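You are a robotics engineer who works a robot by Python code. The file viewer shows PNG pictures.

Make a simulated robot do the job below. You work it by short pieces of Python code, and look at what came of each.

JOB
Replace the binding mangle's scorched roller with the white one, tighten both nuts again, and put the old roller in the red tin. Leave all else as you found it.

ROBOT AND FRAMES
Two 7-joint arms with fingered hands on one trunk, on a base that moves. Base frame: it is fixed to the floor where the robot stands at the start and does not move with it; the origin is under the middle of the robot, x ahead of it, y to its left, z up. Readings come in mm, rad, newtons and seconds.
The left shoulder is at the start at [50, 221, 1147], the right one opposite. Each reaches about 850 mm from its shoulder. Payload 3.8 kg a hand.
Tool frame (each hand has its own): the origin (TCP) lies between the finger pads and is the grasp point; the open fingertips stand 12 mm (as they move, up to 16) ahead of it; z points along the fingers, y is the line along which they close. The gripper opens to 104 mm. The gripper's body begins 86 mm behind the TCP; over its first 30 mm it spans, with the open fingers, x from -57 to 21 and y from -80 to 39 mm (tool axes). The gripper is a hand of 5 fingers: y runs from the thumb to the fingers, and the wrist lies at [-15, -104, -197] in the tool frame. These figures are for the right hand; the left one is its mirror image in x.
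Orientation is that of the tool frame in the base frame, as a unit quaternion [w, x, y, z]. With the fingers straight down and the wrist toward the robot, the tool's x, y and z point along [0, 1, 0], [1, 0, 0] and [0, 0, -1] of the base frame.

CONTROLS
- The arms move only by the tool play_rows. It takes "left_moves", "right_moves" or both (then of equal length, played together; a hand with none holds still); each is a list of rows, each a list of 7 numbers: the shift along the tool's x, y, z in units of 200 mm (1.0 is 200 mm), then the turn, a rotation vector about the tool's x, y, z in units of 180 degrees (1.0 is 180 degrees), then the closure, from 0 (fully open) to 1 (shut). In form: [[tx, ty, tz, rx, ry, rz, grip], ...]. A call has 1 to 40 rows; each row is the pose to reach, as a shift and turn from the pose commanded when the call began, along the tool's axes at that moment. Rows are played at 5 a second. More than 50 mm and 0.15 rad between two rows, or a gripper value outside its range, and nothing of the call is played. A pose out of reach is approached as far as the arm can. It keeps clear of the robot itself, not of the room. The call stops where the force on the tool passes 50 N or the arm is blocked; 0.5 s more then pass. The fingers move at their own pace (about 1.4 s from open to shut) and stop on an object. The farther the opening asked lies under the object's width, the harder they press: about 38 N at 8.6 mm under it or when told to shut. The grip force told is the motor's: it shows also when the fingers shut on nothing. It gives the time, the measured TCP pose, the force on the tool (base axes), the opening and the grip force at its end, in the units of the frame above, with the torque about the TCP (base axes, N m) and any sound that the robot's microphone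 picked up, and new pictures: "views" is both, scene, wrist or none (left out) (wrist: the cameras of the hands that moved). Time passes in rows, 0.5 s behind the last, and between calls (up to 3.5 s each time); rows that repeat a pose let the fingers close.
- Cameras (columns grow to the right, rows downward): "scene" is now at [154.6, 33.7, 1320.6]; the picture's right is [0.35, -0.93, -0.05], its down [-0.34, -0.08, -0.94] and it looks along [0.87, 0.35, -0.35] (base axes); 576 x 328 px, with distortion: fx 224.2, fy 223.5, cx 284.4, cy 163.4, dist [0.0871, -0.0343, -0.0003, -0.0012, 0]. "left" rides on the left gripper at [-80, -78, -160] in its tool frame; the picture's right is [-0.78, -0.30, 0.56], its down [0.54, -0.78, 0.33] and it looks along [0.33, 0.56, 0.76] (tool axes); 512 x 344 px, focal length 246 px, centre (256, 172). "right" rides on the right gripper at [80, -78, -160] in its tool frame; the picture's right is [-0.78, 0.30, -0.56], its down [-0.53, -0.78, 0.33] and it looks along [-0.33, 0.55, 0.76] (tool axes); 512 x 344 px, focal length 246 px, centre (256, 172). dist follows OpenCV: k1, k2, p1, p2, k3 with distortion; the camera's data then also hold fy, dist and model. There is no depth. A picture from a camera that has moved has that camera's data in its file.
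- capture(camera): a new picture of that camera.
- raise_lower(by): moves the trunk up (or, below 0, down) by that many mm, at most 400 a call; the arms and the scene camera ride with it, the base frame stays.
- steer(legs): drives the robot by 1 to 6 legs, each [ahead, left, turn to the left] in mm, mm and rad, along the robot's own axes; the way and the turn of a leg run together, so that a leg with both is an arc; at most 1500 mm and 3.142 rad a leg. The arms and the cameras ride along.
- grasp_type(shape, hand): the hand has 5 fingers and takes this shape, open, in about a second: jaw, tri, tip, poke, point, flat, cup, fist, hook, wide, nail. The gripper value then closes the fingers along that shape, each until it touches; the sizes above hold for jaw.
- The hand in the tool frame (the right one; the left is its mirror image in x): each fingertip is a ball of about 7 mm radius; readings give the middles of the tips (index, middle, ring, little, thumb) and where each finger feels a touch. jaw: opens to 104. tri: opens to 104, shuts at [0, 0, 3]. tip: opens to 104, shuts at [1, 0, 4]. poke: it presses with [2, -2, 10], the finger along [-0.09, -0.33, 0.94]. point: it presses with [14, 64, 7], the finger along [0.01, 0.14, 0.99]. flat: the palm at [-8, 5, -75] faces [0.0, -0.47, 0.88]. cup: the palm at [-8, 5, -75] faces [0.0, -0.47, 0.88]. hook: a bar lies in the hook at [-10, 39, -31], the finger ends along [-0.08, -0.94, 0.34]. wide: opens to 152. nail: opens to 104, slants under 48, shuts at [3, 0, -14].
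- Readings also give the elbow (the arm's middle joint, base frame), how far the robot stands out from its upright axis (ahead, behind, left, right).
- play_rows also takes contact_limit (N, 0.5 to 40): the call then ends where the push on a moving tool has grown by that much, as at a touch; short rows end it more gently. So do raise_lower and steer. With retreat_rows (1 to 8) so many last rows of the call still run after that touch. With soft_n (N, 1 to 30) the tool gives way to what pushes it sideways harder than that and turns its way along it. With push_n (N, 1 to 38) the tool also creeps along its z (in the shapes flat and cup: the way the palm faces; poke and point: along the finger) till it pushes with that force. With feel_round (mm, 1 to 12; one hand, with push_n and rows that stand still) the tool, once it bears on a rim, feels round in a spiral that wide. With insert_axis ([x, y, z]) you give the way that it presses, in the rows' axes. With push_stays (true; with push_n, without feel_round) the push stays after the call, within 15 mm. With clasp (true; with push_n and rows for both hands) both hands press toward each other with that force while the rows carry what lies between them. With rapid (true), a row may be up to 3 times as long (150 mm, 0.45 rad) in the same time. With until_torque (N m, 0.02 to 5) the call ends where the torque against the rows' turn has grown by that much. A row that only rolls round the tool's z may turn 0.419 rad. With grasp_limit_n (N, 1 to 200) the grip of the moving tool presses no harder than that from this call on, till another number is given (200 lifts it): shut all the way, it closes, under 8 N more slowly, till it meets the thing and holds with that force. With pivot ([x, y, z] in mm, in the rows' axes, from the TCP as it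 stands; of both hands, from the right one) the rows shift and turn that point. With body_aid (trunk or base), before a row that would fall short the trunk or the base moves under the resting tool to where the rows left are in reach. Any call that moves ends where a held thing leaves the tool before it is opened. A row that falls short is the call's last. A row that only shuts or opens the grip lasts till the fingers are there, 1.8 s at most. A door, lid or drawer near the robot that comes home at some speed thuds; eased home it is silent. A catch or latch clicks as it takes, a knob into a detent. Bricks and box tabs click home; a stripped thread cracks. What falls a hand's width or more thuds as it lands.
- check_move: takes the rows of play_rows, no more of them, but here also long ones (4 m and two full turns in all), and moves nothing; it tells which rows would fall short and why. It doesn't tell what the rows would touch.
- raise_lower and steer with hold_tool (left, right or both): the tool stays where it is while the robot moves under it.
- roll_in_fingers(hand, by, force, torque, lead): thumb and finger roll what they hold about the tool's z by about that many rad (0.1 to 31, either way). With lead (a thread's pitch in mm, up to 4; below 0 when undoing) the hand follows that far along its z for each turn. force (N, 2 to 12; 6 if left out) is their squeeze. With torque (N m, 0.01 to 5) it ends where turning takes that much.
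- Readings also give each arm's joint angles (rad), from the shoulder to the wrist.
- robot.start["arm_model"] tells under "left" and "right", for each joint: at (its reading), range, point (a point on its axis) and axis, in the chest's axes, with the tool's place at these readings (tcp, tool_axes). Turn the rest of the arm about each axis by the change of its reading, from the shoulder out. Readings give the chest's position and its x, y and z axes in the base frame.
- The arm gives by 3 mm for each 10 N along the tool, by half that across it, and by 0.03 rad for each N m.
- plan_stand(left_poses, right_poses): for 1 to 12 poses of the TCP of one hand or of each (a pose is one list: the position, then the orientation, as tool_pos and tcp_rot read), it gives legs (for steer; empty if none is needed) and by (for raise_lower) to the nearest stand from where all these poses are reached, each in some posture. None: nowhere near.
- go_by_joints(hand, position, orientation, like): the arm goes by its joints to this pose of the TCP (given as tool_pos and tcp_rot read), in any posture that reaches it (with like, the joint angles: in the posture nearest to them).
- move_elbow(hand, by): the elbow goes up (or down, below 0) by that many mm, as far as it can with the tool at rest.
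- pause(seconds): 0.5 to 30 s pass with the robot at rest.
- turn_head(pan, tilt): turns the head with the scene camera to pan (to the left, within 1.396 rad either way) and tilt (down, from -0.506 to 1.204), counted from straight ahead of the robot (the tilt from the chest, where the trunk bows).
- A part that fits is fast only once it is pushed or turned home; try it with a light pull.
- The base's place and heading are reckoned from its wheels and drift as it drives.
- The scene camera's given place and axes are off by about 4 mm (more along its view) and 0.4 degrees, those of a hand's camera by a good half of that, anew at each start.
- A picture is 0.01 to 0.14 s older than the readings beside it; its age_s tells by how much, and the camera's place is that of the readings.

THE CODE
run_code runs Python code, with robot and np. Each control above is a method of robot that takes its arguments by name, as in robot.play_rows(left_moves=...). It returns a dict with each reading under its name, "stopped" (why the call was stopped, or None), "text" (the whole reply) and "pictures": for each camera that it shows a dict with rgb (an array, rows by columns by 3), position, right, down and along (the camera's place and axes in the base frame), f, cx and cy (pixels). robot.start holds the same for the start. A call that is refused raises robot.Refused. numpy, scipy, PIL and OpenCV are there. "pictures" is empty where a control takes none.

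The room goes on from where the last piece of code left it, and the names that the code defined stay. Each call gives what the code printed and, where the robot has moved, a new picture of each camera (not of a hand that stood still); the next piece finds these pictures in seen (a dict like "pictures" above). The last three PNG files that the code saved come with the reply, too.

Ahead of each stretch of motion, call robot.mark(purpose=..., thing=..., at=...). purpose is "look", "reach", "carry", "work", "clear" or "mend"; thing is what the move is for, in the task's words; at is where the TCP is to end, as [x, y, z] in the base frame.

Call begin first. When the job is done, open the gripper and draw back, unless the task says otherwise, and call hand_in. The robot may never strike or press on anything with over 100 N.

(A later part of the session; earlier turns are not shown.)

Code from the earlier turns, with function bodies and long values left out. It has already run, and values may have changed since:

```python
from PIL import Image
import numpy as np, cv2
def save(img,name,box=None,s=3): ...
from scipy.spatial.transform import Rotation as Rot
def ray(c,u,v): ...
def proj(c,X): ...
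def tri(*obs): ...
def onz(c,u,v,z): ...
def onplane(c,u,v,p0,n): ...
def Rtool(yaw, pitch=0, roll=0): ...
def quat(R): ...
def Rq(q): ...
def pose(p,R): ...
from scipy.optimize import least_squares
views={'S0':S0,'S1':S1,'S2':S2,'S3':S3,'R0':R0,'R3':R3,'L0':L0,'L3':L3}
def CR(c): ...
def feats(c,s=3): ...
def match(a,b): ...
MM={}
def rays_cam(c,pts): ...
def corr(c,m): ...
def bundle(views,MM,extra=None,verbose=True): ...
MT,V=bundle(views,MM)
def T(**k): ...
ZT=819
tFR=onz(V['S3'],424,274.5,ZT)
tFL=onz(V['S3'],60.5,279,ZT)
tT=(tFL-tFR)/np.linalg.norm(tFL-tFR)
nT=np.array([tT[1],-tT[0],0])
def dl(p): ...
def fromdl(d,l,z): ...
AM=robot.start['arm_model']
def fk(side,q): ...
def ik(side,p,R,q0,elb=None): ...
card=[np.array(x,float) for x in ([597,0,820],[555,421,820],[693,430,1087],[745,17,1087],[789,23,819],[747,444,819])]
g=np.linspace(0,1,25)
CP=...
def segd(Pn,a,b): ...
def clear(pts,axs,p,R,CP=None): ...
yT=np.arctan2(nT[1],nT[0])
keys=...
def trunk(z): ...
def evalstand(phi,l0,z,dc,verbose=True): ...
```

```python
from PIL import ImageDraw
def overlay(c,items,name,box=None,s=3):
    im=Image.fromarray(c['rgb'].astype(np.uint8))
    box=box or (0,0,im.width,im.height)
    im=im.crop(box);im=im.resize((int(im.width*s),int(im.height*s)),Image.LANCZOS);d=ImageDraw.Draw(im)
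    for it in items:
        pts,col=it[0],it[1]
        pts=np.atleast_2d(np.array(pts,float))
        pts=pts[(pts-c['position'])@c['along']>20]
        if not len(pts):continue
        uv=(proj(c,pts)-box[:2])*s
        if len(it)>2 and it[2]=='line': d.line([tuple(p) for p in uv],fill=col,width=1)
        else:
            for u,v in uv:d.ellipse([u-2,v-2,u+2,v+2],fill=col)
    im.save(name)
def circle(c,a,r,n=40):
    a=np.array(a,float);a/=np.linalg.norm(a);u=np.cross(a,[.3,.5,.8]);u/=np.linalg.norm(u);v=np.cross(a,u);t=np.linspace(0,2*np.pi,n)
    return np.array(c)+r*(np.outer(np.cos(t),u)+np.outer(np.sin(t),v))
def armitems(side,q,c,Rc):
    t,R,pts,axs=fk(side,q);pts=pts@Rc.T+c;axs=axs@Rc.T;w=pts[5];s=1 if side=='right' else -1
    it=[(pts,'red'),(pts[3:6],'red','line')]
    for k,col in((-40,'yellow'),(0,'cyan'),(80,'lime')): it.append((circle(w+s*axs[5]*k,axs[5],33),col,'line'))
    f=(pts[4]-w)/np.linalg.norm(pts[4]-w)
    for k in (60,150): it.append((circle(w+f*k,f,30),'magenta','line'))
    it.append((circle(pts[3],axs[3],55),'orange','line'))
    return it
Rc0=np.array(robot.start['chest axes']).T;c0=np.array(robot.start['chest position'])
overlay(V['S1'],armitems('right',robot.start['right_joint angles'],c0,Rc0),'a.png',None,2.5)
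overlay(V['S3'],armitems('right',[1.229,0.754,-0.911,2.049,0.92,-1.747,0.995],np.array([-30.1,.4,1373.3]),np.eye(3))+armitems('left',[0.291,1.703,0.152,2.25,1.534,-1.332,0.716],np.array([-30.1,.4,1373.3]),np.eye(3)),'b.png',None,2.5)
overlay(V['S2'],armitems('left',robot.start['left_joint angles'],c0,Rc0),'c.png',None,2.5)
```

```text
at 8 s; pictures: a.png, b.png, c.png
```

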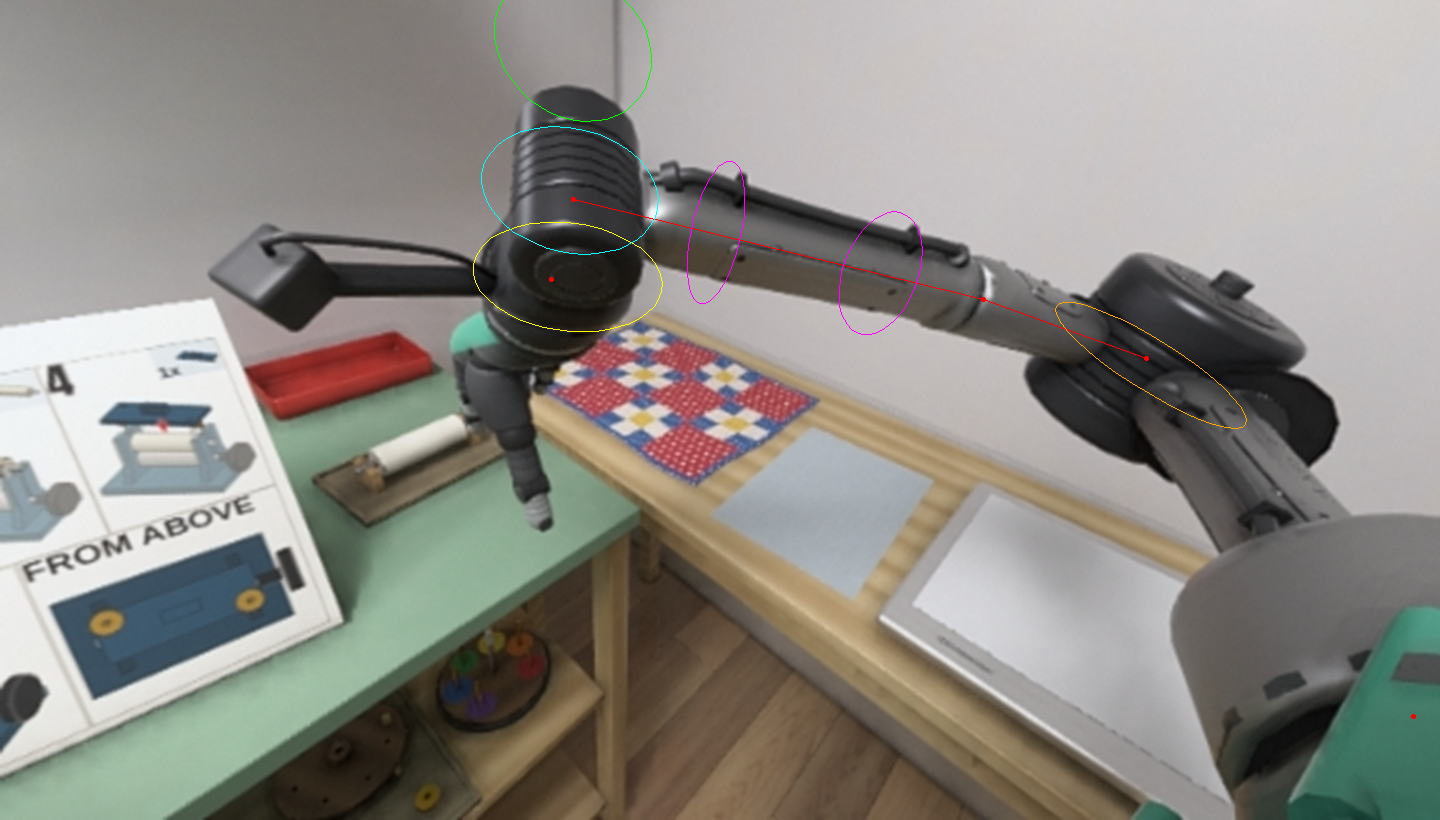

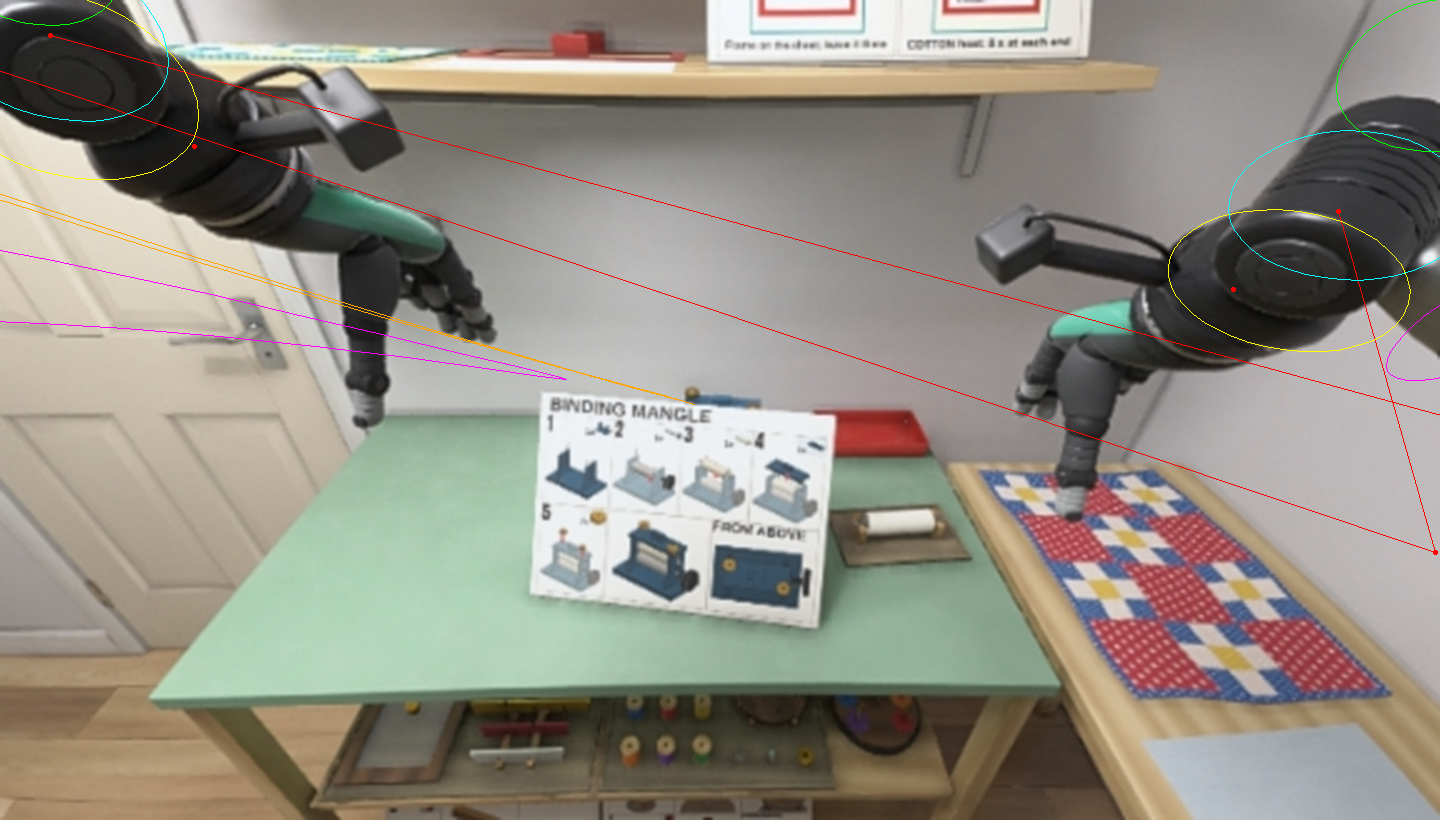

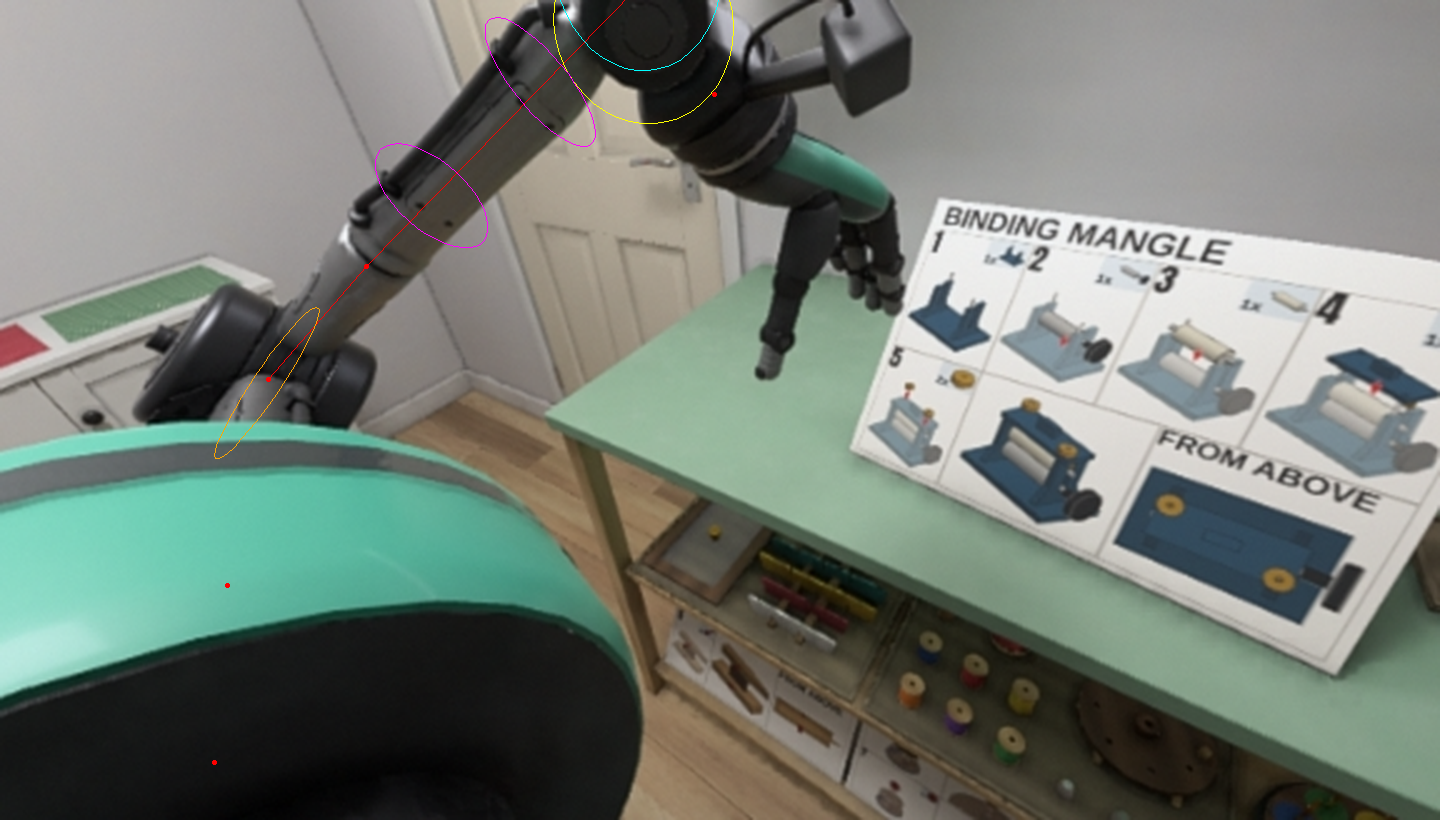

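```python
def clear(pts,axs,p,R,CPx=None):
    C_=CP if CPx is None else CPx
    w=pts[5];cam=p+R@[80,-78,-160]
    return dict(fore=segd(C_,pts[3],w)-30,hous=segd(C_,w-axs[5]*35,w+axs[5]*45)-28,cam=segd(C_,cam,w+R@[0,30,30])-28,hand=segd(C_,w,p+R@[-17,0,-70])-45,elb=segd(C_,pts[3]-axs[3]*30,pts[3]+axs[3]*30)-62,up=segd(C_,pts[3],pts[1])-40)
RG=np.array(AM['right']['range'])
def swivel(p,R,c,Rc):
    # all postures along the self-motion, from one solution
    pc,Rc_=Rc.T@(p-c),Rc.T@R
    for q0 in ([1.0,1.3,-0.9,1.0,0.5,-1,0.5],[0,1,0,1,1,-1,1],[-.5,.9,.3,1.4,1.2,-.5,1],[1.2,.7,-.9,2,.9,-1.7,1]):
        q,e,er,pts,axs=ik('right',pc,Rc_,q0)
        if e<1 and er<.01:break
    else: return []
    out=[q]
    for sg in (1,-1):
        qq=q.copy();prev=None
        for k in range(25):
            t,Rt,pts,axs=fk('right',qq);J=np.r_[np.cross(axs,t-pts).T/300,axs.T];n=np.linalg.svd(J)[2][-1]
            if prev is None: n*=sg
            elif n@prev<0:n=-n
            prev=n;q2,e,er,_,_=ik('right',pc,Rc_,qq+0.2*n)
            if e>1 or er>.01 or np.linalg.norm(q2-qq)<.1:break
            qq=q2;out=out+[qq] if sg==1 else [qq]+out
    res=[]
    for q in out:
        t,Rt,pts,axs=fk('right',q);pts=pts@Rc.T+c;axs=axs@Rc.T
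        res.append((q,dl(pts[3]),min(clear(pts,axs,p,R).values()),np.minimum(q-RG[:,0],RG[:,1]-q).min()))
    return res
keys=dict(nutR=(fromdl(436,364,948),0,0),nutL=(fromdl(495,476,948),0,0),roll=(fromdl(465,420,905),0,0),tin=(fromdl(505,135,845),0,.25),white=(fromdl(262,133,852),.1,0),park=(fromdl(120,140,828),0,0),park2=(fromdl(385,110,828),0,0))
def evalstand(phi,l0,z,dc):
    phi=np.radians(phi);b=fromdl(dc,l0,0);Rb=Rot.from_euler('z',yT+phi).as_matrix();c,pt=trunk(z)
    Rc=Rb@Rot.from_euler('y',pt).as_matrix();c=b+Rb@c
    print('phi',round(np.degrees(phi)),'l0',l0,'z',z,'shoulder',dl(c+Rc@[39.7,-221,0]))
    for k,(p,yw,pi) in keys.items():
        res=swivel(p,Rtool(yT+yw,pi),c,Rc)
        if not res: print('   ',k,'none');continue
        best=max(res,key=lambda r:r[3])
        print('   ',k,'n',len(res),'clear %d..%d'%(min(r[2] for r in res),max(r[2] for r in res)),'best',best[0].round(2).tolist(),best[1].round().tolist(),'cl %d'%best[2],'marg %.2f'%best[3])
for phi in (45,60):
    for z in (1330,1270):
        evalstand(phi,370,z,-315)
```

```text
phi 45 l0 370 z 1330 shoulder [-146.1  226.3 1328.9]
    nutR n 36 clear 8..62 best [1.06, 1.2, -1.39, 1.32, 0.8, -0.89, 1.26] [122.0, 125.0, 1265.0] cl 53 marg 1.11
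    nutL n 37 clear 51..92 best [1.17, 0.62, -1.2, 0.53, 0.79, -0.86, 0.91] [124.0, 288.0, 1232.0] cl 73 marg 0.50
    roll n 36 clear -6..62 best [1.16, 0.89, -1.57, 0.91, 0.89, -0.77, 1.21] [134.0, 211.0, 1241.0] cl 51 marg 0.88
    tin n 37 clear 47..131 best [0.76, 1.16, -1.6, 0.7, -0.06, -0.12, 2.21] [103.0, 113.0, 1222.0] cl 127 marg 0.66
    white n 19 clear 45..45 best [0.69, 1.74, -1.76, 1.81, -0.14, -0.46, 2.27] [49.0, 7.0, 1342.0] cl 45 marg 0.71
    park n 17 clear 98..98 best [0.59, 1.7, -1.97, 2.11, -0.4, -0.91, 2.59] [51.0, 8.0, 1331.0] cl 98 marg 0.40
    park2 n 35 clear 64..77 best [-0.03, 1.45, -0.82, 1.24, 0.6, -0.26, 1.5] [69.0, 35.0, 1270.0] cl 77 marg 1.12
phi 45 l0 370 z 1270 shoulder [-138.1  234.4 1267.4]
    nutR n 37 clear -12..59 best [1.28, 1.31, -1.49, 1.48, 0.88, -0.99, 1.22] [125.0, 108.0, 1234.0] cl 53 marg 1.01
    nutL n 37 clear 10..93 best [1.36, 0.83, -1.47, 0.87, 0.94, -0.98, 1.04] [150.0, 246.0, 1211.0] cl 63 marg 0.83
    roll n 37 clear -29..62 best [1.26, 1.05, -1.51, 1.15, 0.87, -0.92, 1.2] [144.0, 180.0, 1206.0] cl 42 marg 1.06
    tin n 37 clear 8..131 best [0.77, 1.41, -1.44, 1.04, 0.34, -0.23, 1.72] [99.0, 71.0, 1212.0] cl 131 marg 1.01
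    white n 22 clear 45..45 best [0.34, 1.95, -1.4, 1.98, -0.16, -0.44, 2.39] [49.0, 22.0, 1348.0] cl 45 marg 0.53
    park n 16 clear 98..98 best [-0.08, 1.92, -1.34, 2.31, -0.43, -0.94, 2.77] [75.0, 45.0, 1339.0] cl 98 marg 0.21
    park2 n 23 clear 77..77 best [0.79, 1.68, -1.6, 1.45, 0.68, -0.29, 1.5] [69.0, 26.0, 1268.0] cl 77 marg 0.89
phi 60 l0 370 z 1330 shoulder [-114.7  274.9 1328.9]
    nutR n 28 clear 52..70 best [0.96, 1.62, -1.51, 1.53, 0.83, -0.76, 1.47] [146.0, 141.0, 1321.0] cl 52 marg 0.95
    nutL n 36 clear 17..94 best [1.14, 1.2, -1.51, 1.03, 0.95, -0.84, 1.24] [172.0, 249.0, 1272.0] cl 93 marg 1.00
    roll n 36 clear -20..62 best [0.8, 1.33, -1.28, 1.22, 0.82, -0.77, 1.39] [162.0, 200.0, 1266.0] cl 62 marg 1.19
    tin n 26 clear 64..130 best [0.19, 0.52, 1.38, 0.86, 0.43, -0.6, -0.65] [55.0, 227.0, 1094.0] cl 64 marg 0.83
    white n 15 clear 45..45 best [0.96, 1.96, -2.27, 1.83, -0.55, -0.49, 2.75] [86.0, 64.0, 1367.0] cl 45 marg 0.25
    park n 1 clear 98..98 best [0.82, 1.75, -2.5, 2.09, -0.57, -1.04, 2.96] [116.0, 93.0, 1337.0] cl 98 marg 0.04
    park2 n 1 clear 77..77 best [1.3, 1.72, -2.54, 1.3, -0.53, -0.21, 2.95] [122.0, 101.0, 1314.0] cl 77 marg 0.03
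phi 60 l0 370 z 1270 shoulder [-109.   284.8 1267.4]
    nutR n 29 clear 42..70 best [1.23, 1.75, -1.58, 1.67, 0.91, -0.88, 1.34] [134.0, 120.0, 1276.0] cl 53 marg 0.82
    nutL n 37 clear -13..93 best [1.25, 1.33, -1.45, 1.21, 0.95, -0.97, 1.2] [177.0, 226.0, 1234.0] cl 75 marg 1.04
    roll n 37 clear -27..62 best [0.48, 1.46, -0.8, 1.41, 0.85, -0.89, 1.31] [161.0, 175.0, 1228.0] cl 55 marg 1.10
    tin n 5 clear 128..131 best [1.41, 1.72, -2.4, 1.13, -0.45, -0.22, 2.78] [131.0, 116.0, 1251.0] cl 130 marg 0.17
    white n 14 clear 45..45 best [0.95, 2.2, -2.13, 1.99, -0.41, -0.38, 2.51] [44.0, 48.0, 1352.0] cl 45 marg 0.36
    park n 5 clear 98..98 best [0.81, 2.08, -2.4, 2.27, -0.66, -0.9, 2.82] [71.0, 65.0, 1344.0] cl 98 marg 0.17
    park2 n 19 clear 77..77 best [0.99, 1.92, -2.09, 1.49, -0.16, -0.17, 2.49] [102.0, 83.0, 1302.0] cl 77 marg 0.48
at 8 s; pictures: none, as the robot has not moved
```

```python
goal=fromdl(-322,385,0);hd=yT+np.radians(48)
D=Rot.from_euler('z',-0.002).as_matrix()@(goal-[2.5,-3.3,0]);thh=hd-0.002
Vm=np.array([[np.sin(thh),-(1-np.cos(thh))],[1-np.cos(thh),np.sin(thh)]])/thh
leg=np.linalg.solve(Vm,D[:2]);print(goal,D,leg,thh)
endt=goal+Rot.from_euler('z',hd).as_matrix()@[469,-125,1268]
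robot.mark(purpose="reach",thing="binding mangle (stand from which the right arm reaches over the card)",at=endt.round().tolist())
r=robot.steer(legs=[[float(leg[0]),float(leg[1]),float(thh)]])
print(r['text'])
r=robot.turn_head(pan=-0.9,tilt=0.8)
S4=r['pictures']['scene'];last=r
save(S4['rgb'],'a.png',None,2.5)
```

```text
[191.96776116 -14.96962202   0.        ] [189.444043   -12.04853395   0.        ] [ 163.36895499 -114.89191403] 1.0988019925032955
time: 11.3
left_tool_pos: [92.6, 474.0, 1319.9]
left_tcp_rot: [-0.001, 0.239, 0.971, 0.002]
left_wrist_force: [0.3, -0.4, 0.2]
left_moment: [0.01, 0.0, 0.02]
left_gripper_width: 103.4
left_gripper_force: 0.1
left_shape: jaw
left_fingertips: [[-5.6, 57.5, 2.6], [10.7, 59.1, 4.0], [28.1, 60.3, 0.2], [42.4, 56.9, -18.9], [0.0, -59.2, 1.7]]
left_joint angles: [0.291, 1.705, 0.155, 2.248, 1.538, -1.332, 0.716]
left_elbow: [-255.5, 250.4, 1423.2]
right_tool_pos: [518.5, 346.3, 1269.8]
right_tcp_rot: [0.001, 0.24, 0.971, -0.003]
right_wrist_force: [0.1, -0.1, 0.0]
right_moment: [0.02, -0.01, 0.0]
right_gripper_width: 103.6
right_gripper_force: 0.1
right_shape: jaw
right_fingertips: [[6.6, 57.8, 3.4], [-10.7, 58.5, 4.2], [-28.0, 59.1, -0.3], [-43.1, 56.6, -19.2], [0.0, -58.8, 2.1]]
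right_joint angles: [1.236, 0.749, -0.911, 2.04, 0.927, -1.754, 0.991]
right_elbow: [648.9, 4.9, 1316.0]
trunk travel left (down, up): [-444.0, 13.0]
robot x, y, heading: [185.6, -11.3, 1.082]
stands out: [547.0, 391.0, 582.0, 478.0]
chest position: [172.7, -36.9, 1373.7]
chest axes: [[0.4652, 0.8852, -0.0014], [-0.8852, 0.4652, -0.0003], [0.0003, 0.0014, 1.0]]
head pan, tilt: [0.251, 0.6]
at 13 s; pictures: scene, right, left, a.png
```

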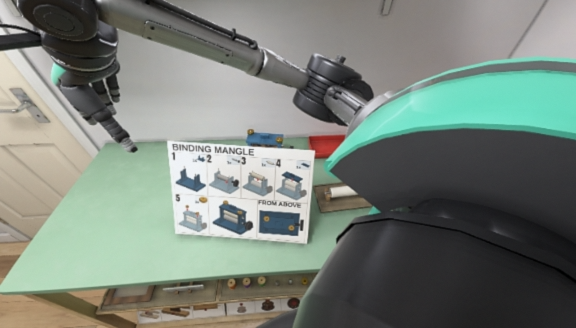

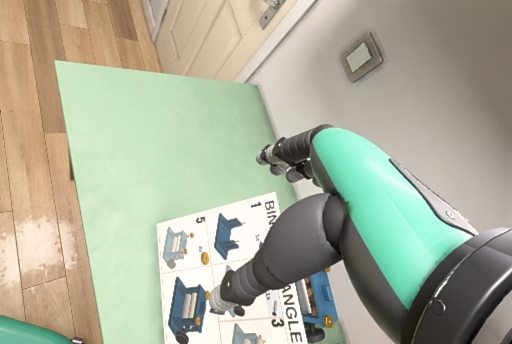

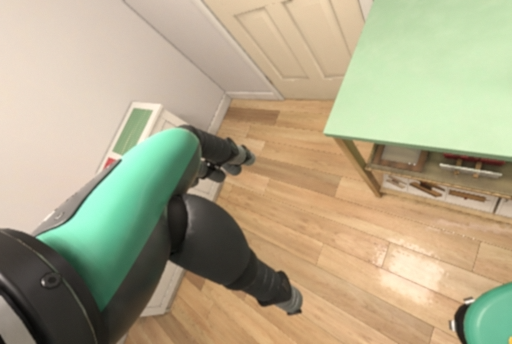

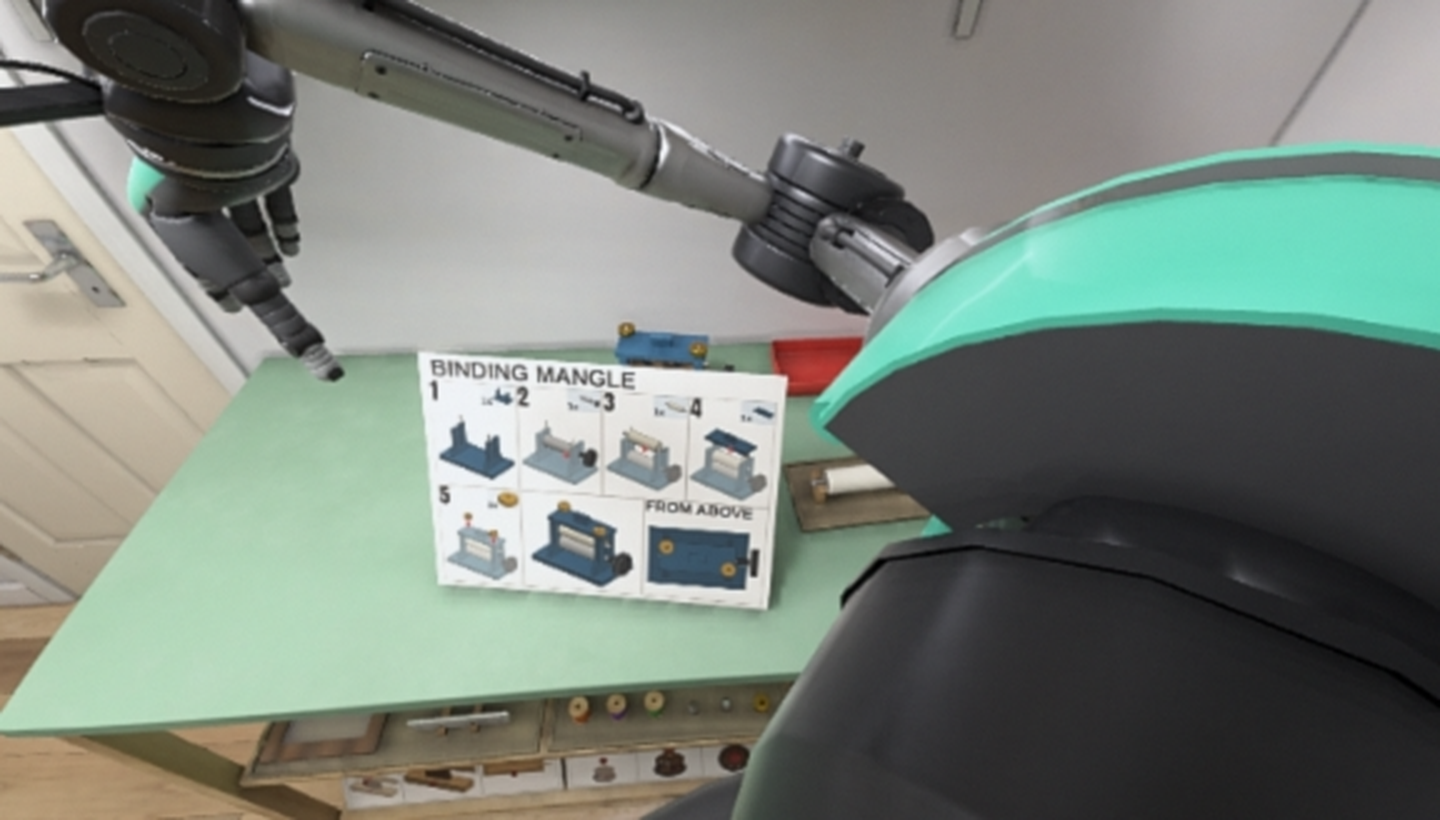

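```python
R4=seen['right'];L4=seen['left']
V['S4']=corr(S4,MT['S']);V['R4']=corr(R4,MT['R']);V['L4']=corr(L4,MT['L'])
known=np.array([[929,161.7,953.9],[956.8,285.7,951],[745,17.1,1086.2],[596.8,0,825],[555.3,421.6,820],[693.3,430.5,1087.3],[718.7,-33.1,824.7],[308.7,789.9,819]])
overlay(V['S4'],[(known,'red')],'a.png',(150,110,380,260),6)
overlay(V['R4'],[(known,'red')],'b.png',(30,40,370,344),4)
print(proj(V['S4'],known).round(1));print(proj(V['R4'],known).round(1))
```

```text
[[276.8 138.9]
 [248.1 131.3]
 [312.4 149.8]
 [305.5 243.1]
 [173.9 233.1]
 [164.4 142.2]
 [319.1 211.7]
 [ -5.5 294.8]]
[[328.1 317.8]
 [325.1 262.7]
 [335.2 474.5]
 [173.1 446.9]
 [157.  220.2]
 [271.7 189.7]
 [231.7 437.8]
 [ 49.9  59.2]]
at 13 s; pictures: a.png, b.png
```

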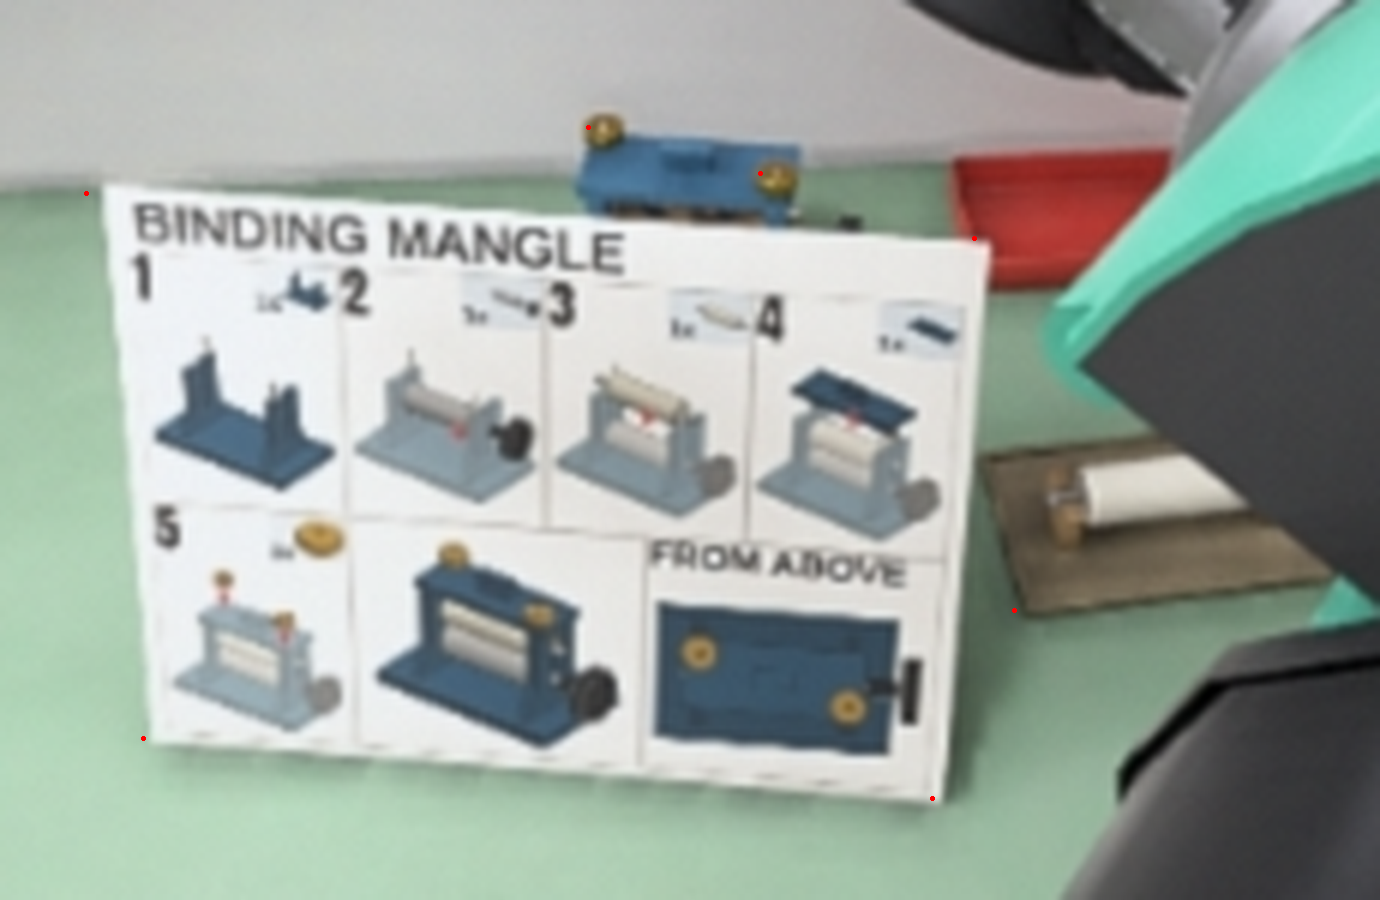

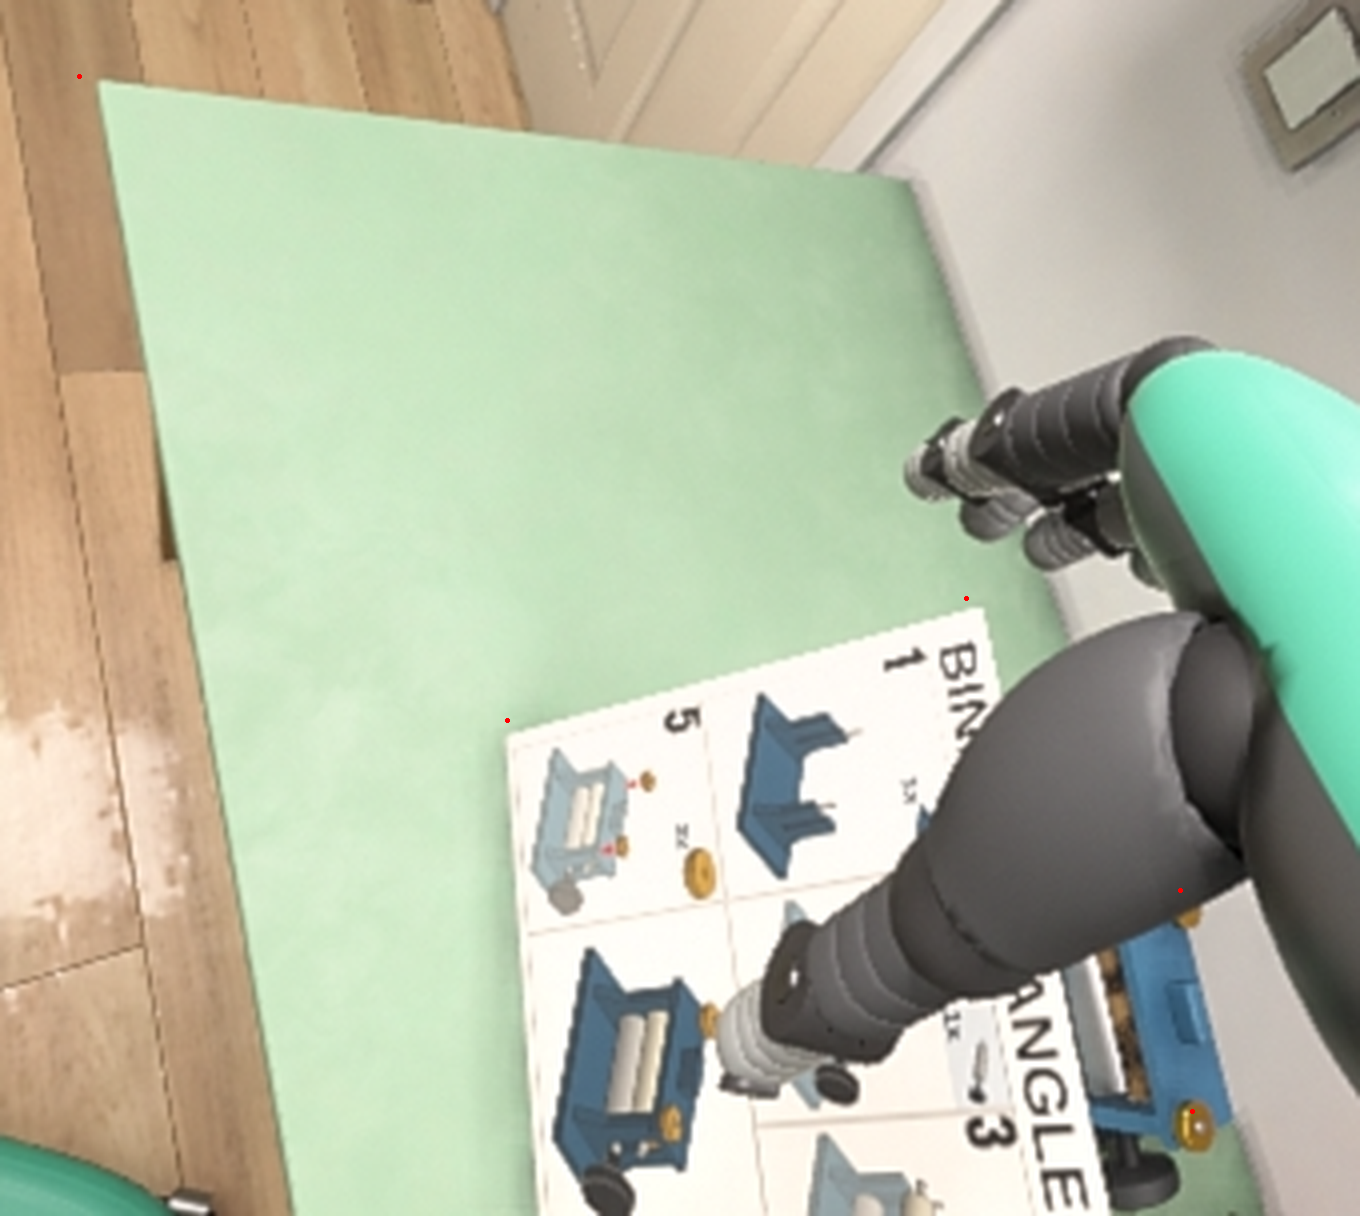

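```python
obs=[('S4',0,150+774/6,110+176/6),('S4',1,150+604/6,110+128/6),('S4',2,150+991/6,110+241/6),('S4',3,150+943/6,110+803/6),('S4',4,150+155/6,110+743/6),('S4',6,150+1028/6,110+615/6),('R4',0,30+1197/4,40+1127/4),('R4',4,30+506/4,40+735/4),('R4',7,30+99/4,40+81/4),('L4',7,324,133.5)]
def tf(x,X): return (np.atleast_2d(X)-[186,-11,0])@Rot.from_euler('z',x[2]).as_matrix().T+[186+x[0],-11+x[1],0]
f=lambda x:np.concatenate([proj(V[n],tf(x,known[i]))[0]-[u,v] for n,i,u,v in obs])
s=least_squares(f,[0,0,0.],x_scale=[1,1,.001],loss='soft_l1');print(s.x,f(s.x).round(1));drift=s.x
Rd=Rot.from_euler('z',drift[2]).as_matrix()
tFR=tf(drift,tFR)[0];nT=Rd@nT;tT=Rd@tT;yT=np.arctan2(nT[1],nT[0]);CP=tf(drift,CP)
for n in ['S0','S1','S2','S3','R0','R3','L0','L3']:
    c=dict(V[n]);c['position']=tf(drift,c['position'])[0]
    for k in ('right','down','along'):c[k]=Rd@c[k]
    V[n]=c
print('nutR',T(R3=(70+436/6,103/6),L3=(240+572/8,448/8),S3=(250+411/8,140+183/8),S4=obs[0][2:],R4=obs[6][2:]))
print('nutL',T(L3=(240+280/8,632/8),S3=(250+214/8,140+133/8),S4=obs[1][2:]))
print('TL',T(S4=(150+103/6,110+183/6),R4=(30+984/4,40+607/4),S3=(217,157.2),L0=(151,92.5)))
print('base',dl([185.6,-11.3,0]),np.degrees(1.082-yT),'tcp',dl(last['right_tool_pos']))
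for nm,px in dict(BR=(150+801/6,110+146/6),FL=(150+576/6,110+188/6),FR=(150+798/6,110+197/6)).items(): print('plate',nm,dl(onz(V['S4'],*px,940)))
```

```text
[-2.19668534 -0.97669411 -0.01126571] [ 0.2 -0.  -0.2  0.1 -0.2  0.4 -0.   0.2 -0.  -1.2 -0.3  0.1 -0.4  0.5
  1.6 -1.3 -1.2  0.8  0.3 -0.2]
nutR (array([930. , 152.7, 953.1]), [0.2, 0.9, 1.0, 0.7, 1.0])
nutL (array([959.6, 276.3, 949.8]), [0.3, 0.2, 0.3])
TL (array([ 704.2,  428.5, 1084. ]), [1.5, 1.2, 2.2, 0.3])
base [-324.8  390.6    0. ] 47.56820297579929 tcp [  86.   652.  1269.3]
plate BR [482.8 344.4 940. ]
plate FL [446.9 493.1 940. ]
plate FR [430.1 349.5 940. ]
at 13 s; pictures: none, as the robot has not moved
```

```python
from scipy.interpolate import CubicSpline, PchipInterpolator
ST={'r':last}
def cur():
    r=ST['r'];return np.array(r['right_tool_pos'],float),Rq(r['right_tcp_rot'])
def show(r):
    ST['r']=r;p,R=cur();e=Rot.from_matrix(R@Rtool(yT).T).as_rotvec()
    print('t',r['time'],'stopped',r['stopped'],'| tcp',p.tolist(),'dl',dl(p).tolist(),'rot(d,l,z) deg',np.degrees([e@nT,e@tT,e[2]]).round(1).tolist())
    print('   F',r['right_wrist_force'],'M',r['right_moment'],'w',r['right_gripper_width'],'gf',r['right_gripper_force'],'q',r['right_joint angles'],'elbow',dl(r['right_elbow']).tolist())
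    skip=('time','left_','right_tool','right_tcp','right_wrist_force:','right_moment','right_gripper','right_shape','right_joint','right_elbow','trunk travel','robot x','stands out','chest','head pan')
    for ln in r['text'].split('\n'):
        if not ln.startswith(skip): print('   ',ln)
    return r
def path(wps,g0,step=42,rstep=0.12,ease=True,start=None,nmin=2):
    # wps: list of (p,R,grip); smooth curve from the present pose
    p0,R0_=start or cur()
    Ps=np.array([p0]+[w[0] for w in wps],float);Rv=np.array([np.zeros(3)]+[Rot.from_matrix(R0_.T@w[1]).as_rotvec() for w in wps]);G=np.array([g0]+[w[2] for w in wps],float)
    seg=np.maximum(np.maximum(np.linalg.norm(np.diff(Ps,axis=0),axis=1)/step,np.linalg.norm(np.diff(Rv,axis=0),axis=1)/rstep),1e-3)
    s=np.r_[0,np.cumsum(seg)]
    Pd=np.c_[(Ps-p0)@nT,(Ps-p0)@tT,Ps[:,2]-p0[2]]
    f=PchipInterpolator(s,np.c_[Pd,Rv,G])
    n=max(nmin,int(np.ceil(s[-1]))+(2 if ease else 0))
    while True:
        if ease and n>=4:
            v=np.ones(n);v[0]=.45;v[-1]=.3;v[-2]=.7
            if n>=7:v[1]=.85
        else: v=np.ones(n)
        Y=f(np.cumsum(v)/v.sum()*s[-1]);Y0=np.r_[np.zeros((1,7)),Y]
        if np.linalg.norm(np.diff(Y0[:,:3],axis=0),axis=1).max()<=min(49,step*1.15) and np.linalg.norm(np.diff(Y0[:,3:6],axis=0),axis=1).max()<=min(.147,rstep*1.2):break
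        n+=1
    W=Y[:,:1]*nT+Y[:,1:2]*tT+Y[:,2:3]*np.array([0,0,1.])
    rows=[[float(a) for a in np.r_[R0_.T@w/200,y[3:6]/np.pi,np.clip(y[6],0,1)]] for w,y in zip(W,Y)]
    poses=[(p0+w,R0_@Rot.from_rotvec(y[3:6]).as_matrix()) for w,y in zip(W,Y)]
    return rows,poses
HP=np.array([[x,y,z] for x in(-58,24) for y in(-68,74) for z in(-86,11)]+[[0,-60,11],[0,60,11],[0,0,11]],float)
def sim(poses,verbose=True,q=None):
    r=ST['r'];c=np.array(r['chest position']);Rc=np.array(r['chest axes']).T;q=np.array(r['right_joint angles']) if q is None else q
    for p,R in poses:
        q,e,er,pts,axs=ik('right',Rc.T@(p-c),Rc.T@R,q);pts=pts@Rc.T+c;axs=axs@Rc.T
        cl=clear(pts,axs,p,R);cl['fing']=min(np.linalg.norm(CP-h,axis=1).min() for h in HP@R.T+p)
        k=min(cl,key=cl.get)
        if verbose: print(dl(p).round().tolist(),'err %.0f'%e,q.round(2).tolist(),'elbow',dl(pts[3]).round().tolist(),k,int(cl[k]))
    return q
yM=yT+np.radians(-6.7)
robot.mark(purpose="reach",thing="near nut of the mangle",at=[930,153,950])
r=show(robot.raise_lower(by=-90));print(r['chest position'],r['chest axes'])
rows,poses=path([(fromdl(290,500,1175),Rtool(yT+np.radians(20)),.2),(fromdl(405,400,1110),Rtool(yT+np.radians(0)),.35),(fromdl(432,368,1040),Rtool(yM),.4)],0)
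sim(poses);print(robot.check_move(right_moves=rows)['text'])
```

```text
t 14.7 stopped None | tcp [518.1, 343.1, 1181.6] dl [85.5, 651.0, 1181.6] rot(d,l,z) deg [-0.2, 0.0, 47.7]
   F [-0.5, 0.7, 0.1] M [-0.03, 0.0, 0.06] w 103.6 gf 0.1 q [1.063, 0.606, -0.67, 2.07, 0.759, -1.918, 0.871] elbow [115.0, 325.0, 1175.5]
    right_fingertips: [[6.6, 57.8, 3.4], [-10.7, 58.5, 4.2], [-28.0, 59.1, -0.3], [-43.1, 56.6, -19.2], [0.0, -58.8, 2.1]]
[175.5, -30.2, 1283.2] [[0.466, 0.8843, -0.0291], [-0.8847, 0.4662, 0.0], [0.0136, 0.0257, 0.9996]]
[101.0, 640.0, 1182.0] err 0 [1.05, 0.65, -0.64, 2.08, 0.77, -1.92, 0.87] elbow [119.0, 310.0, 1174.0] elb 73
[131.0, 620.0, 1181.0] err 0 [1.01, 0.72, -0.59, 2.08, 0.78, -1.9, 0.86] elbow [123.0, 286.0, 1176.0] elb 67
[165.0, 596.0, 1181.0] err 0 [0.97, 0.8, -0.53, 2.07, 0.79, -1.88, 0.85] elbow [126.0, 260.0, 1178.0] elb 62
[198.0, 571.0, 1180.0] err 0 [0.93, 0.88, -0.47, 2.04, 0.8, -1.85, 0.84] elbow [126.0, 237.0, 1182.0] elb 63
[230.0, 547.0, 1178.0] err 0 [0.89, 0.95, -0.42, 2.01, 0.81, -1.83, 0.84] elbow [126.0, 215.0, 1186.0] elb 69
[261.0, 523.0, 1177.0] err 0 [0.86, 1.01, -0.38, 1.96, 0.81, -1.79, 0.83] elbow [124.0, 197.0, 1191.0] elb 79
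[292.0, 498.0, 1175.0] err 0 [0.82, 1.06, -0.34, 1.91, 0.81, -1.76, 0.83] elbow [122.0, 181.0, 1196.0] fing 77
[323.0, 473.0, 1168.0] err 0 [0.78, 1.11, -0.31, 1.85, 0.8, -1.72, 0.84] elbow [119.0, 167.0, 1201.0] fing 69
[355.0, 446.0, 1152.0] err 0 [0.72, 1.15, -0.29, 1.77, 0.78, -1.66, 0.85] elbow [115.0, 154.0, 1203.0] fing 66
[383.0, 421.0, 1132.0] err 0 [0.66, 1.18, -0.27, 1.7, 0.75, -1.6, 0.88] elbow [112.0, 145.0, 1204.0] fing 77
[405.0, 400.0, 1110.0] err 0 [0.61, 1.2, -0.26, 1.63, 0.73, -1.54, 0.91] elbow [108.0, 139.0, 1202.0] fing 95
[421.0, 383.0, 1080.0] err 0 [0.54, 1.2, -0.26, 1.58, 0.71, -1.47, 0.95] elbow [105.0, 134.0, 1198.0] fing 108
[429.0, 372.0, 1052.0] err 0 [0.49, 1.2, -0.26, 1.54, 0.68, -1.42, 0.99] elbow [102.0, 131.0, 1193.0] fore 106
[432.0, 368.0, 1040.0] err 0 [0.47, 1.19, -0.26, 1.52, 0.67, -1.39, 1.01] elbow [100.0, 131.0, 1190.0] fore 99
every row is in reach
right fingertips at the last pose, as now bent (base frame): [[982.0, 172.0, 1035.0], [985.0, 155.0, 1034.0], [987.0, 139.0, 1038.0], [988.0, 123.0, 1057.0], [867.0, 150.0, 1036.0]]
at 15 s; pictures: scene, right, left
```

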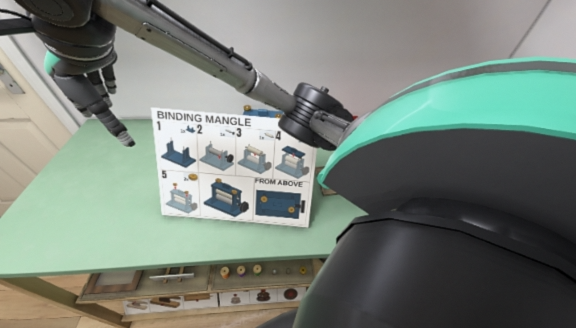

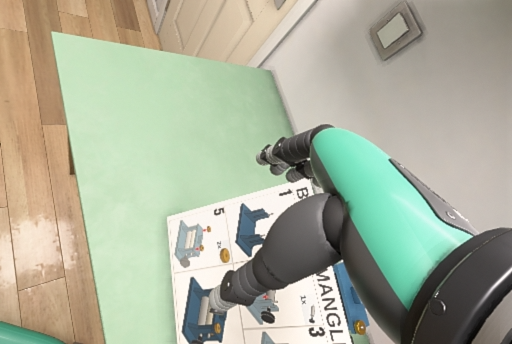

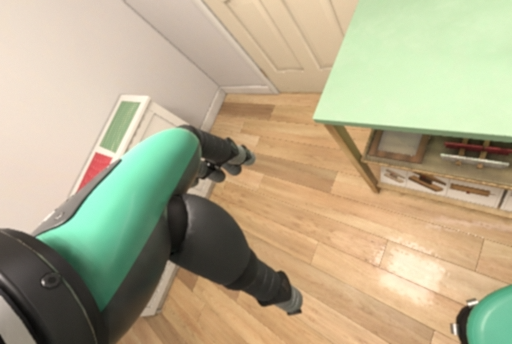

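```python
r=show(robot.move_elbow(hand='right',by=90))
rows,poses=path([(fromdl(290,500,1175),Rtool(yT+np.radians(20)),.15),(fromdl(415,390,1100),Rtool(yT+np.radians(-2)),.3)],0)
r=show(robot.play_rows(right_moves=rows,views='both'))
R5=r['pictures']['right'];V['R5']=corr(R5,MT['R'])
save(R5['rgb'],'a.png',None,3)
```

```text
t 16.0 stopped None | tcp [519.2, 345.1, 1179.2] dl [87.0, 652.6, 1179.2] rot(d,l,z) deg [-0.2, 0.1, 47.7]
   F [0.7, 0.2, 0.4] M [-0.02, 0.03, -0.01] w 103.6 gf 0.0 q [1.447, 0.841, -1.114, 2.07, 1.044, -1.653, 1.084] elbow [141.6, 278.4, 1259.8]
    right_fingertips: [[6.6, 57.8, 3.4], [-10.7, 58.5, 4.2], [-28.0, 59.1, -0.3], [-43.1, 56.6, -19.2], [0.0, -58.8, 2.1]]
t 19.1 stopped None | tcp [902.8, 172.0, 1100.9] dl [415.4, 389.4, 1100.9] rot(d,l,z) deg [0.0, 0.2, -2.2]
   F [0.2, -0.3, 0.2] M [-0.02, -0.02, -0.03] w 70.5 gf 0.0 q [1.262, 1.412, -1.141, 1.597, 0.958, -1.342, 1.082] elbow [112.9, 119.0, 1270.1]
    right_fingertips: [[5.1, 44.7, 4.1], [-11.0, 44.5, 3.2], [-26.7, 43.4, 0.0], [-42.7, 45.7, -13.6], [0.4, -43.5, 2.8]]
    right joints allow a turn about the tool's z of: [1.745, -1.92]
at 19 s; pictures: scene, right, a.png
```

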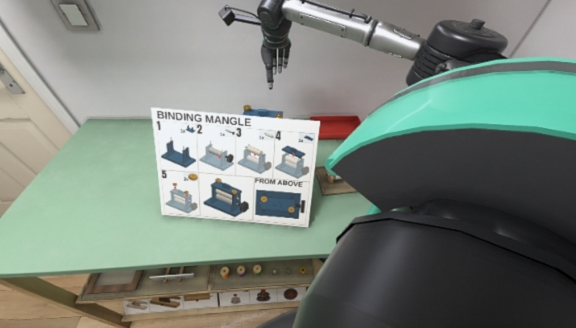

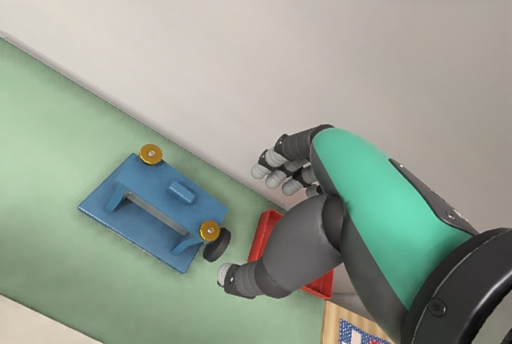

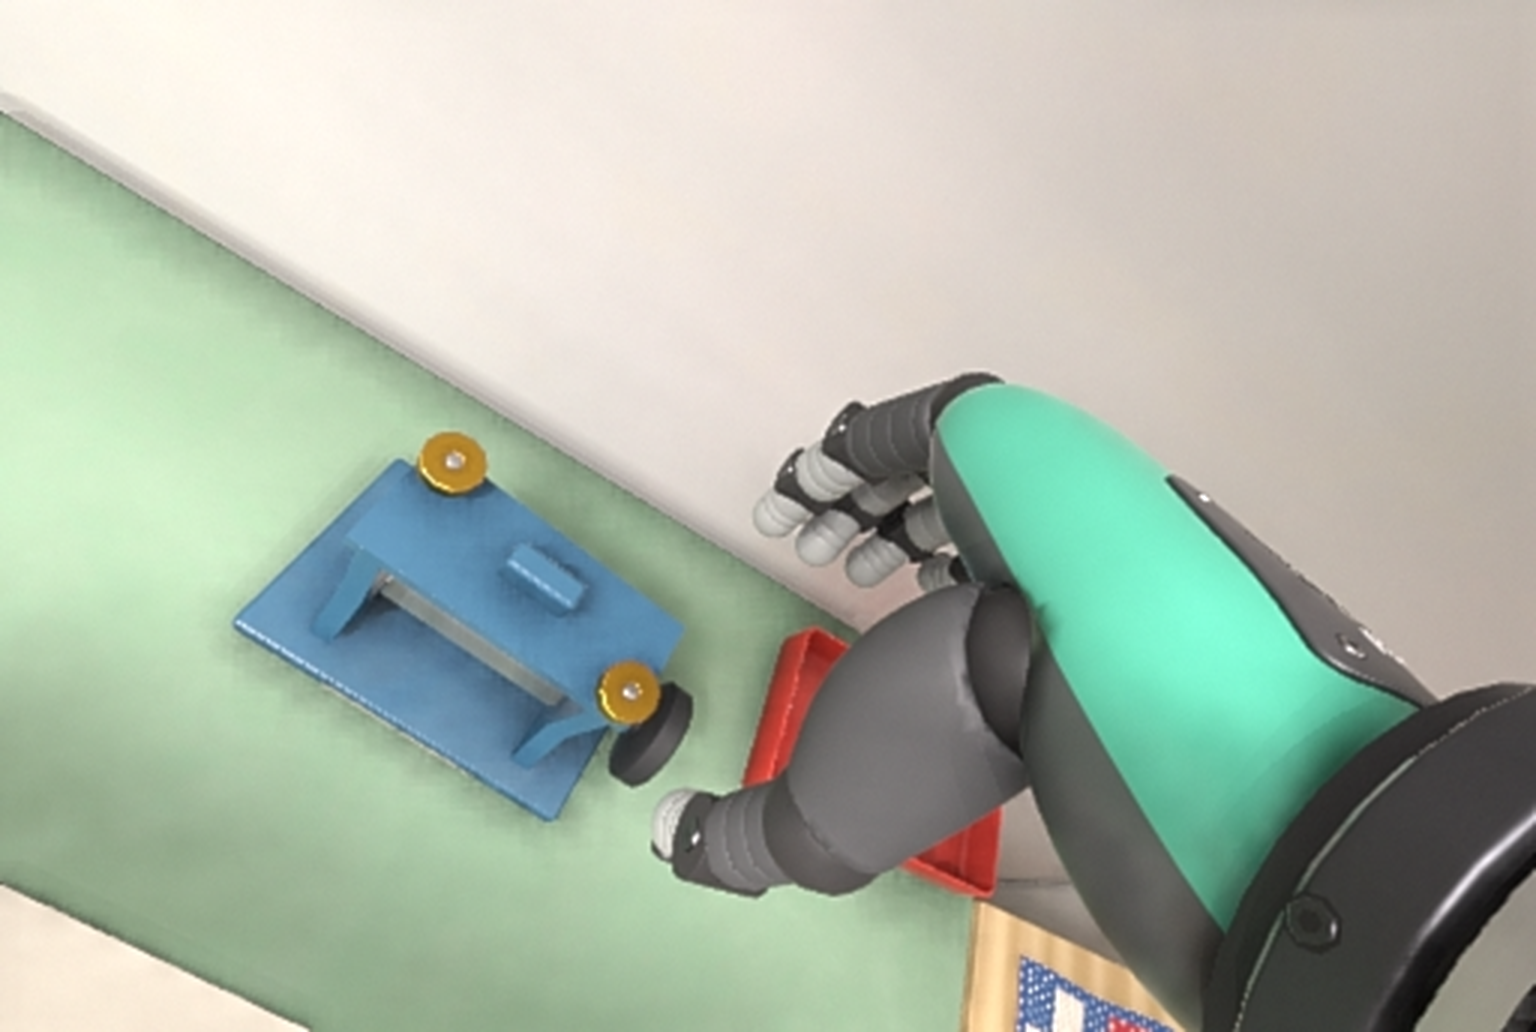

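```python
save(R5['rgb'],'a.png',(110,135,240,265),9)
print(tri((V['R5'],631/3,690.5/3),(V['R3'],70+436/6,103/6),(V['R4'],*obs[6][2:]),(V['S4'],*obs[0][2:])))
print(tri((V['R5'],455/3,460.5/3),(V['L3'],240+280/8,632/8),(V['S4'],*obs[1][2:])))
for nm,px in dict(sR=(631,690.5),sL=(455,460.5),a=(418,463),b=(487,463)).items(): print(nm,dl(onz(V['R5'],px[0]/3,px[1]/3,952)))
for nm,px in dict(BL=(400,459),FL=(346,539),BR=(684,627)).items(): print(nm,dl(onz(V['R5'],px[0]/3,px[1]/3,940)))
for nm,px in dict(FL=(236,622),FR=(555,817)).items(): print('base',nm,dl(onz(V['R5'],px[0]/3,px[1]/3,829)))
```

```text
(array([932.9, 153.3, 951.1]), [1.0, 0.8, 1.1, 1.0])
(array([960.5, 276.5, 949.1]), [0.3, 0.3, 0.3])
sR [440.6 363.7 952. ]
sL [495.9 476.4 952. ]
a [486.5 487.9 952. ]
b [502.6 465.  952. ]
BL [489.6 495.3 940. ]
FL [448.1 494.4 940. ]
BR [484.7 346.1 940. ]
base FL [424.4 520.8 829. ]
base FR [398.1 334.7 829. ]
at 19 s; pictures: a.png
```

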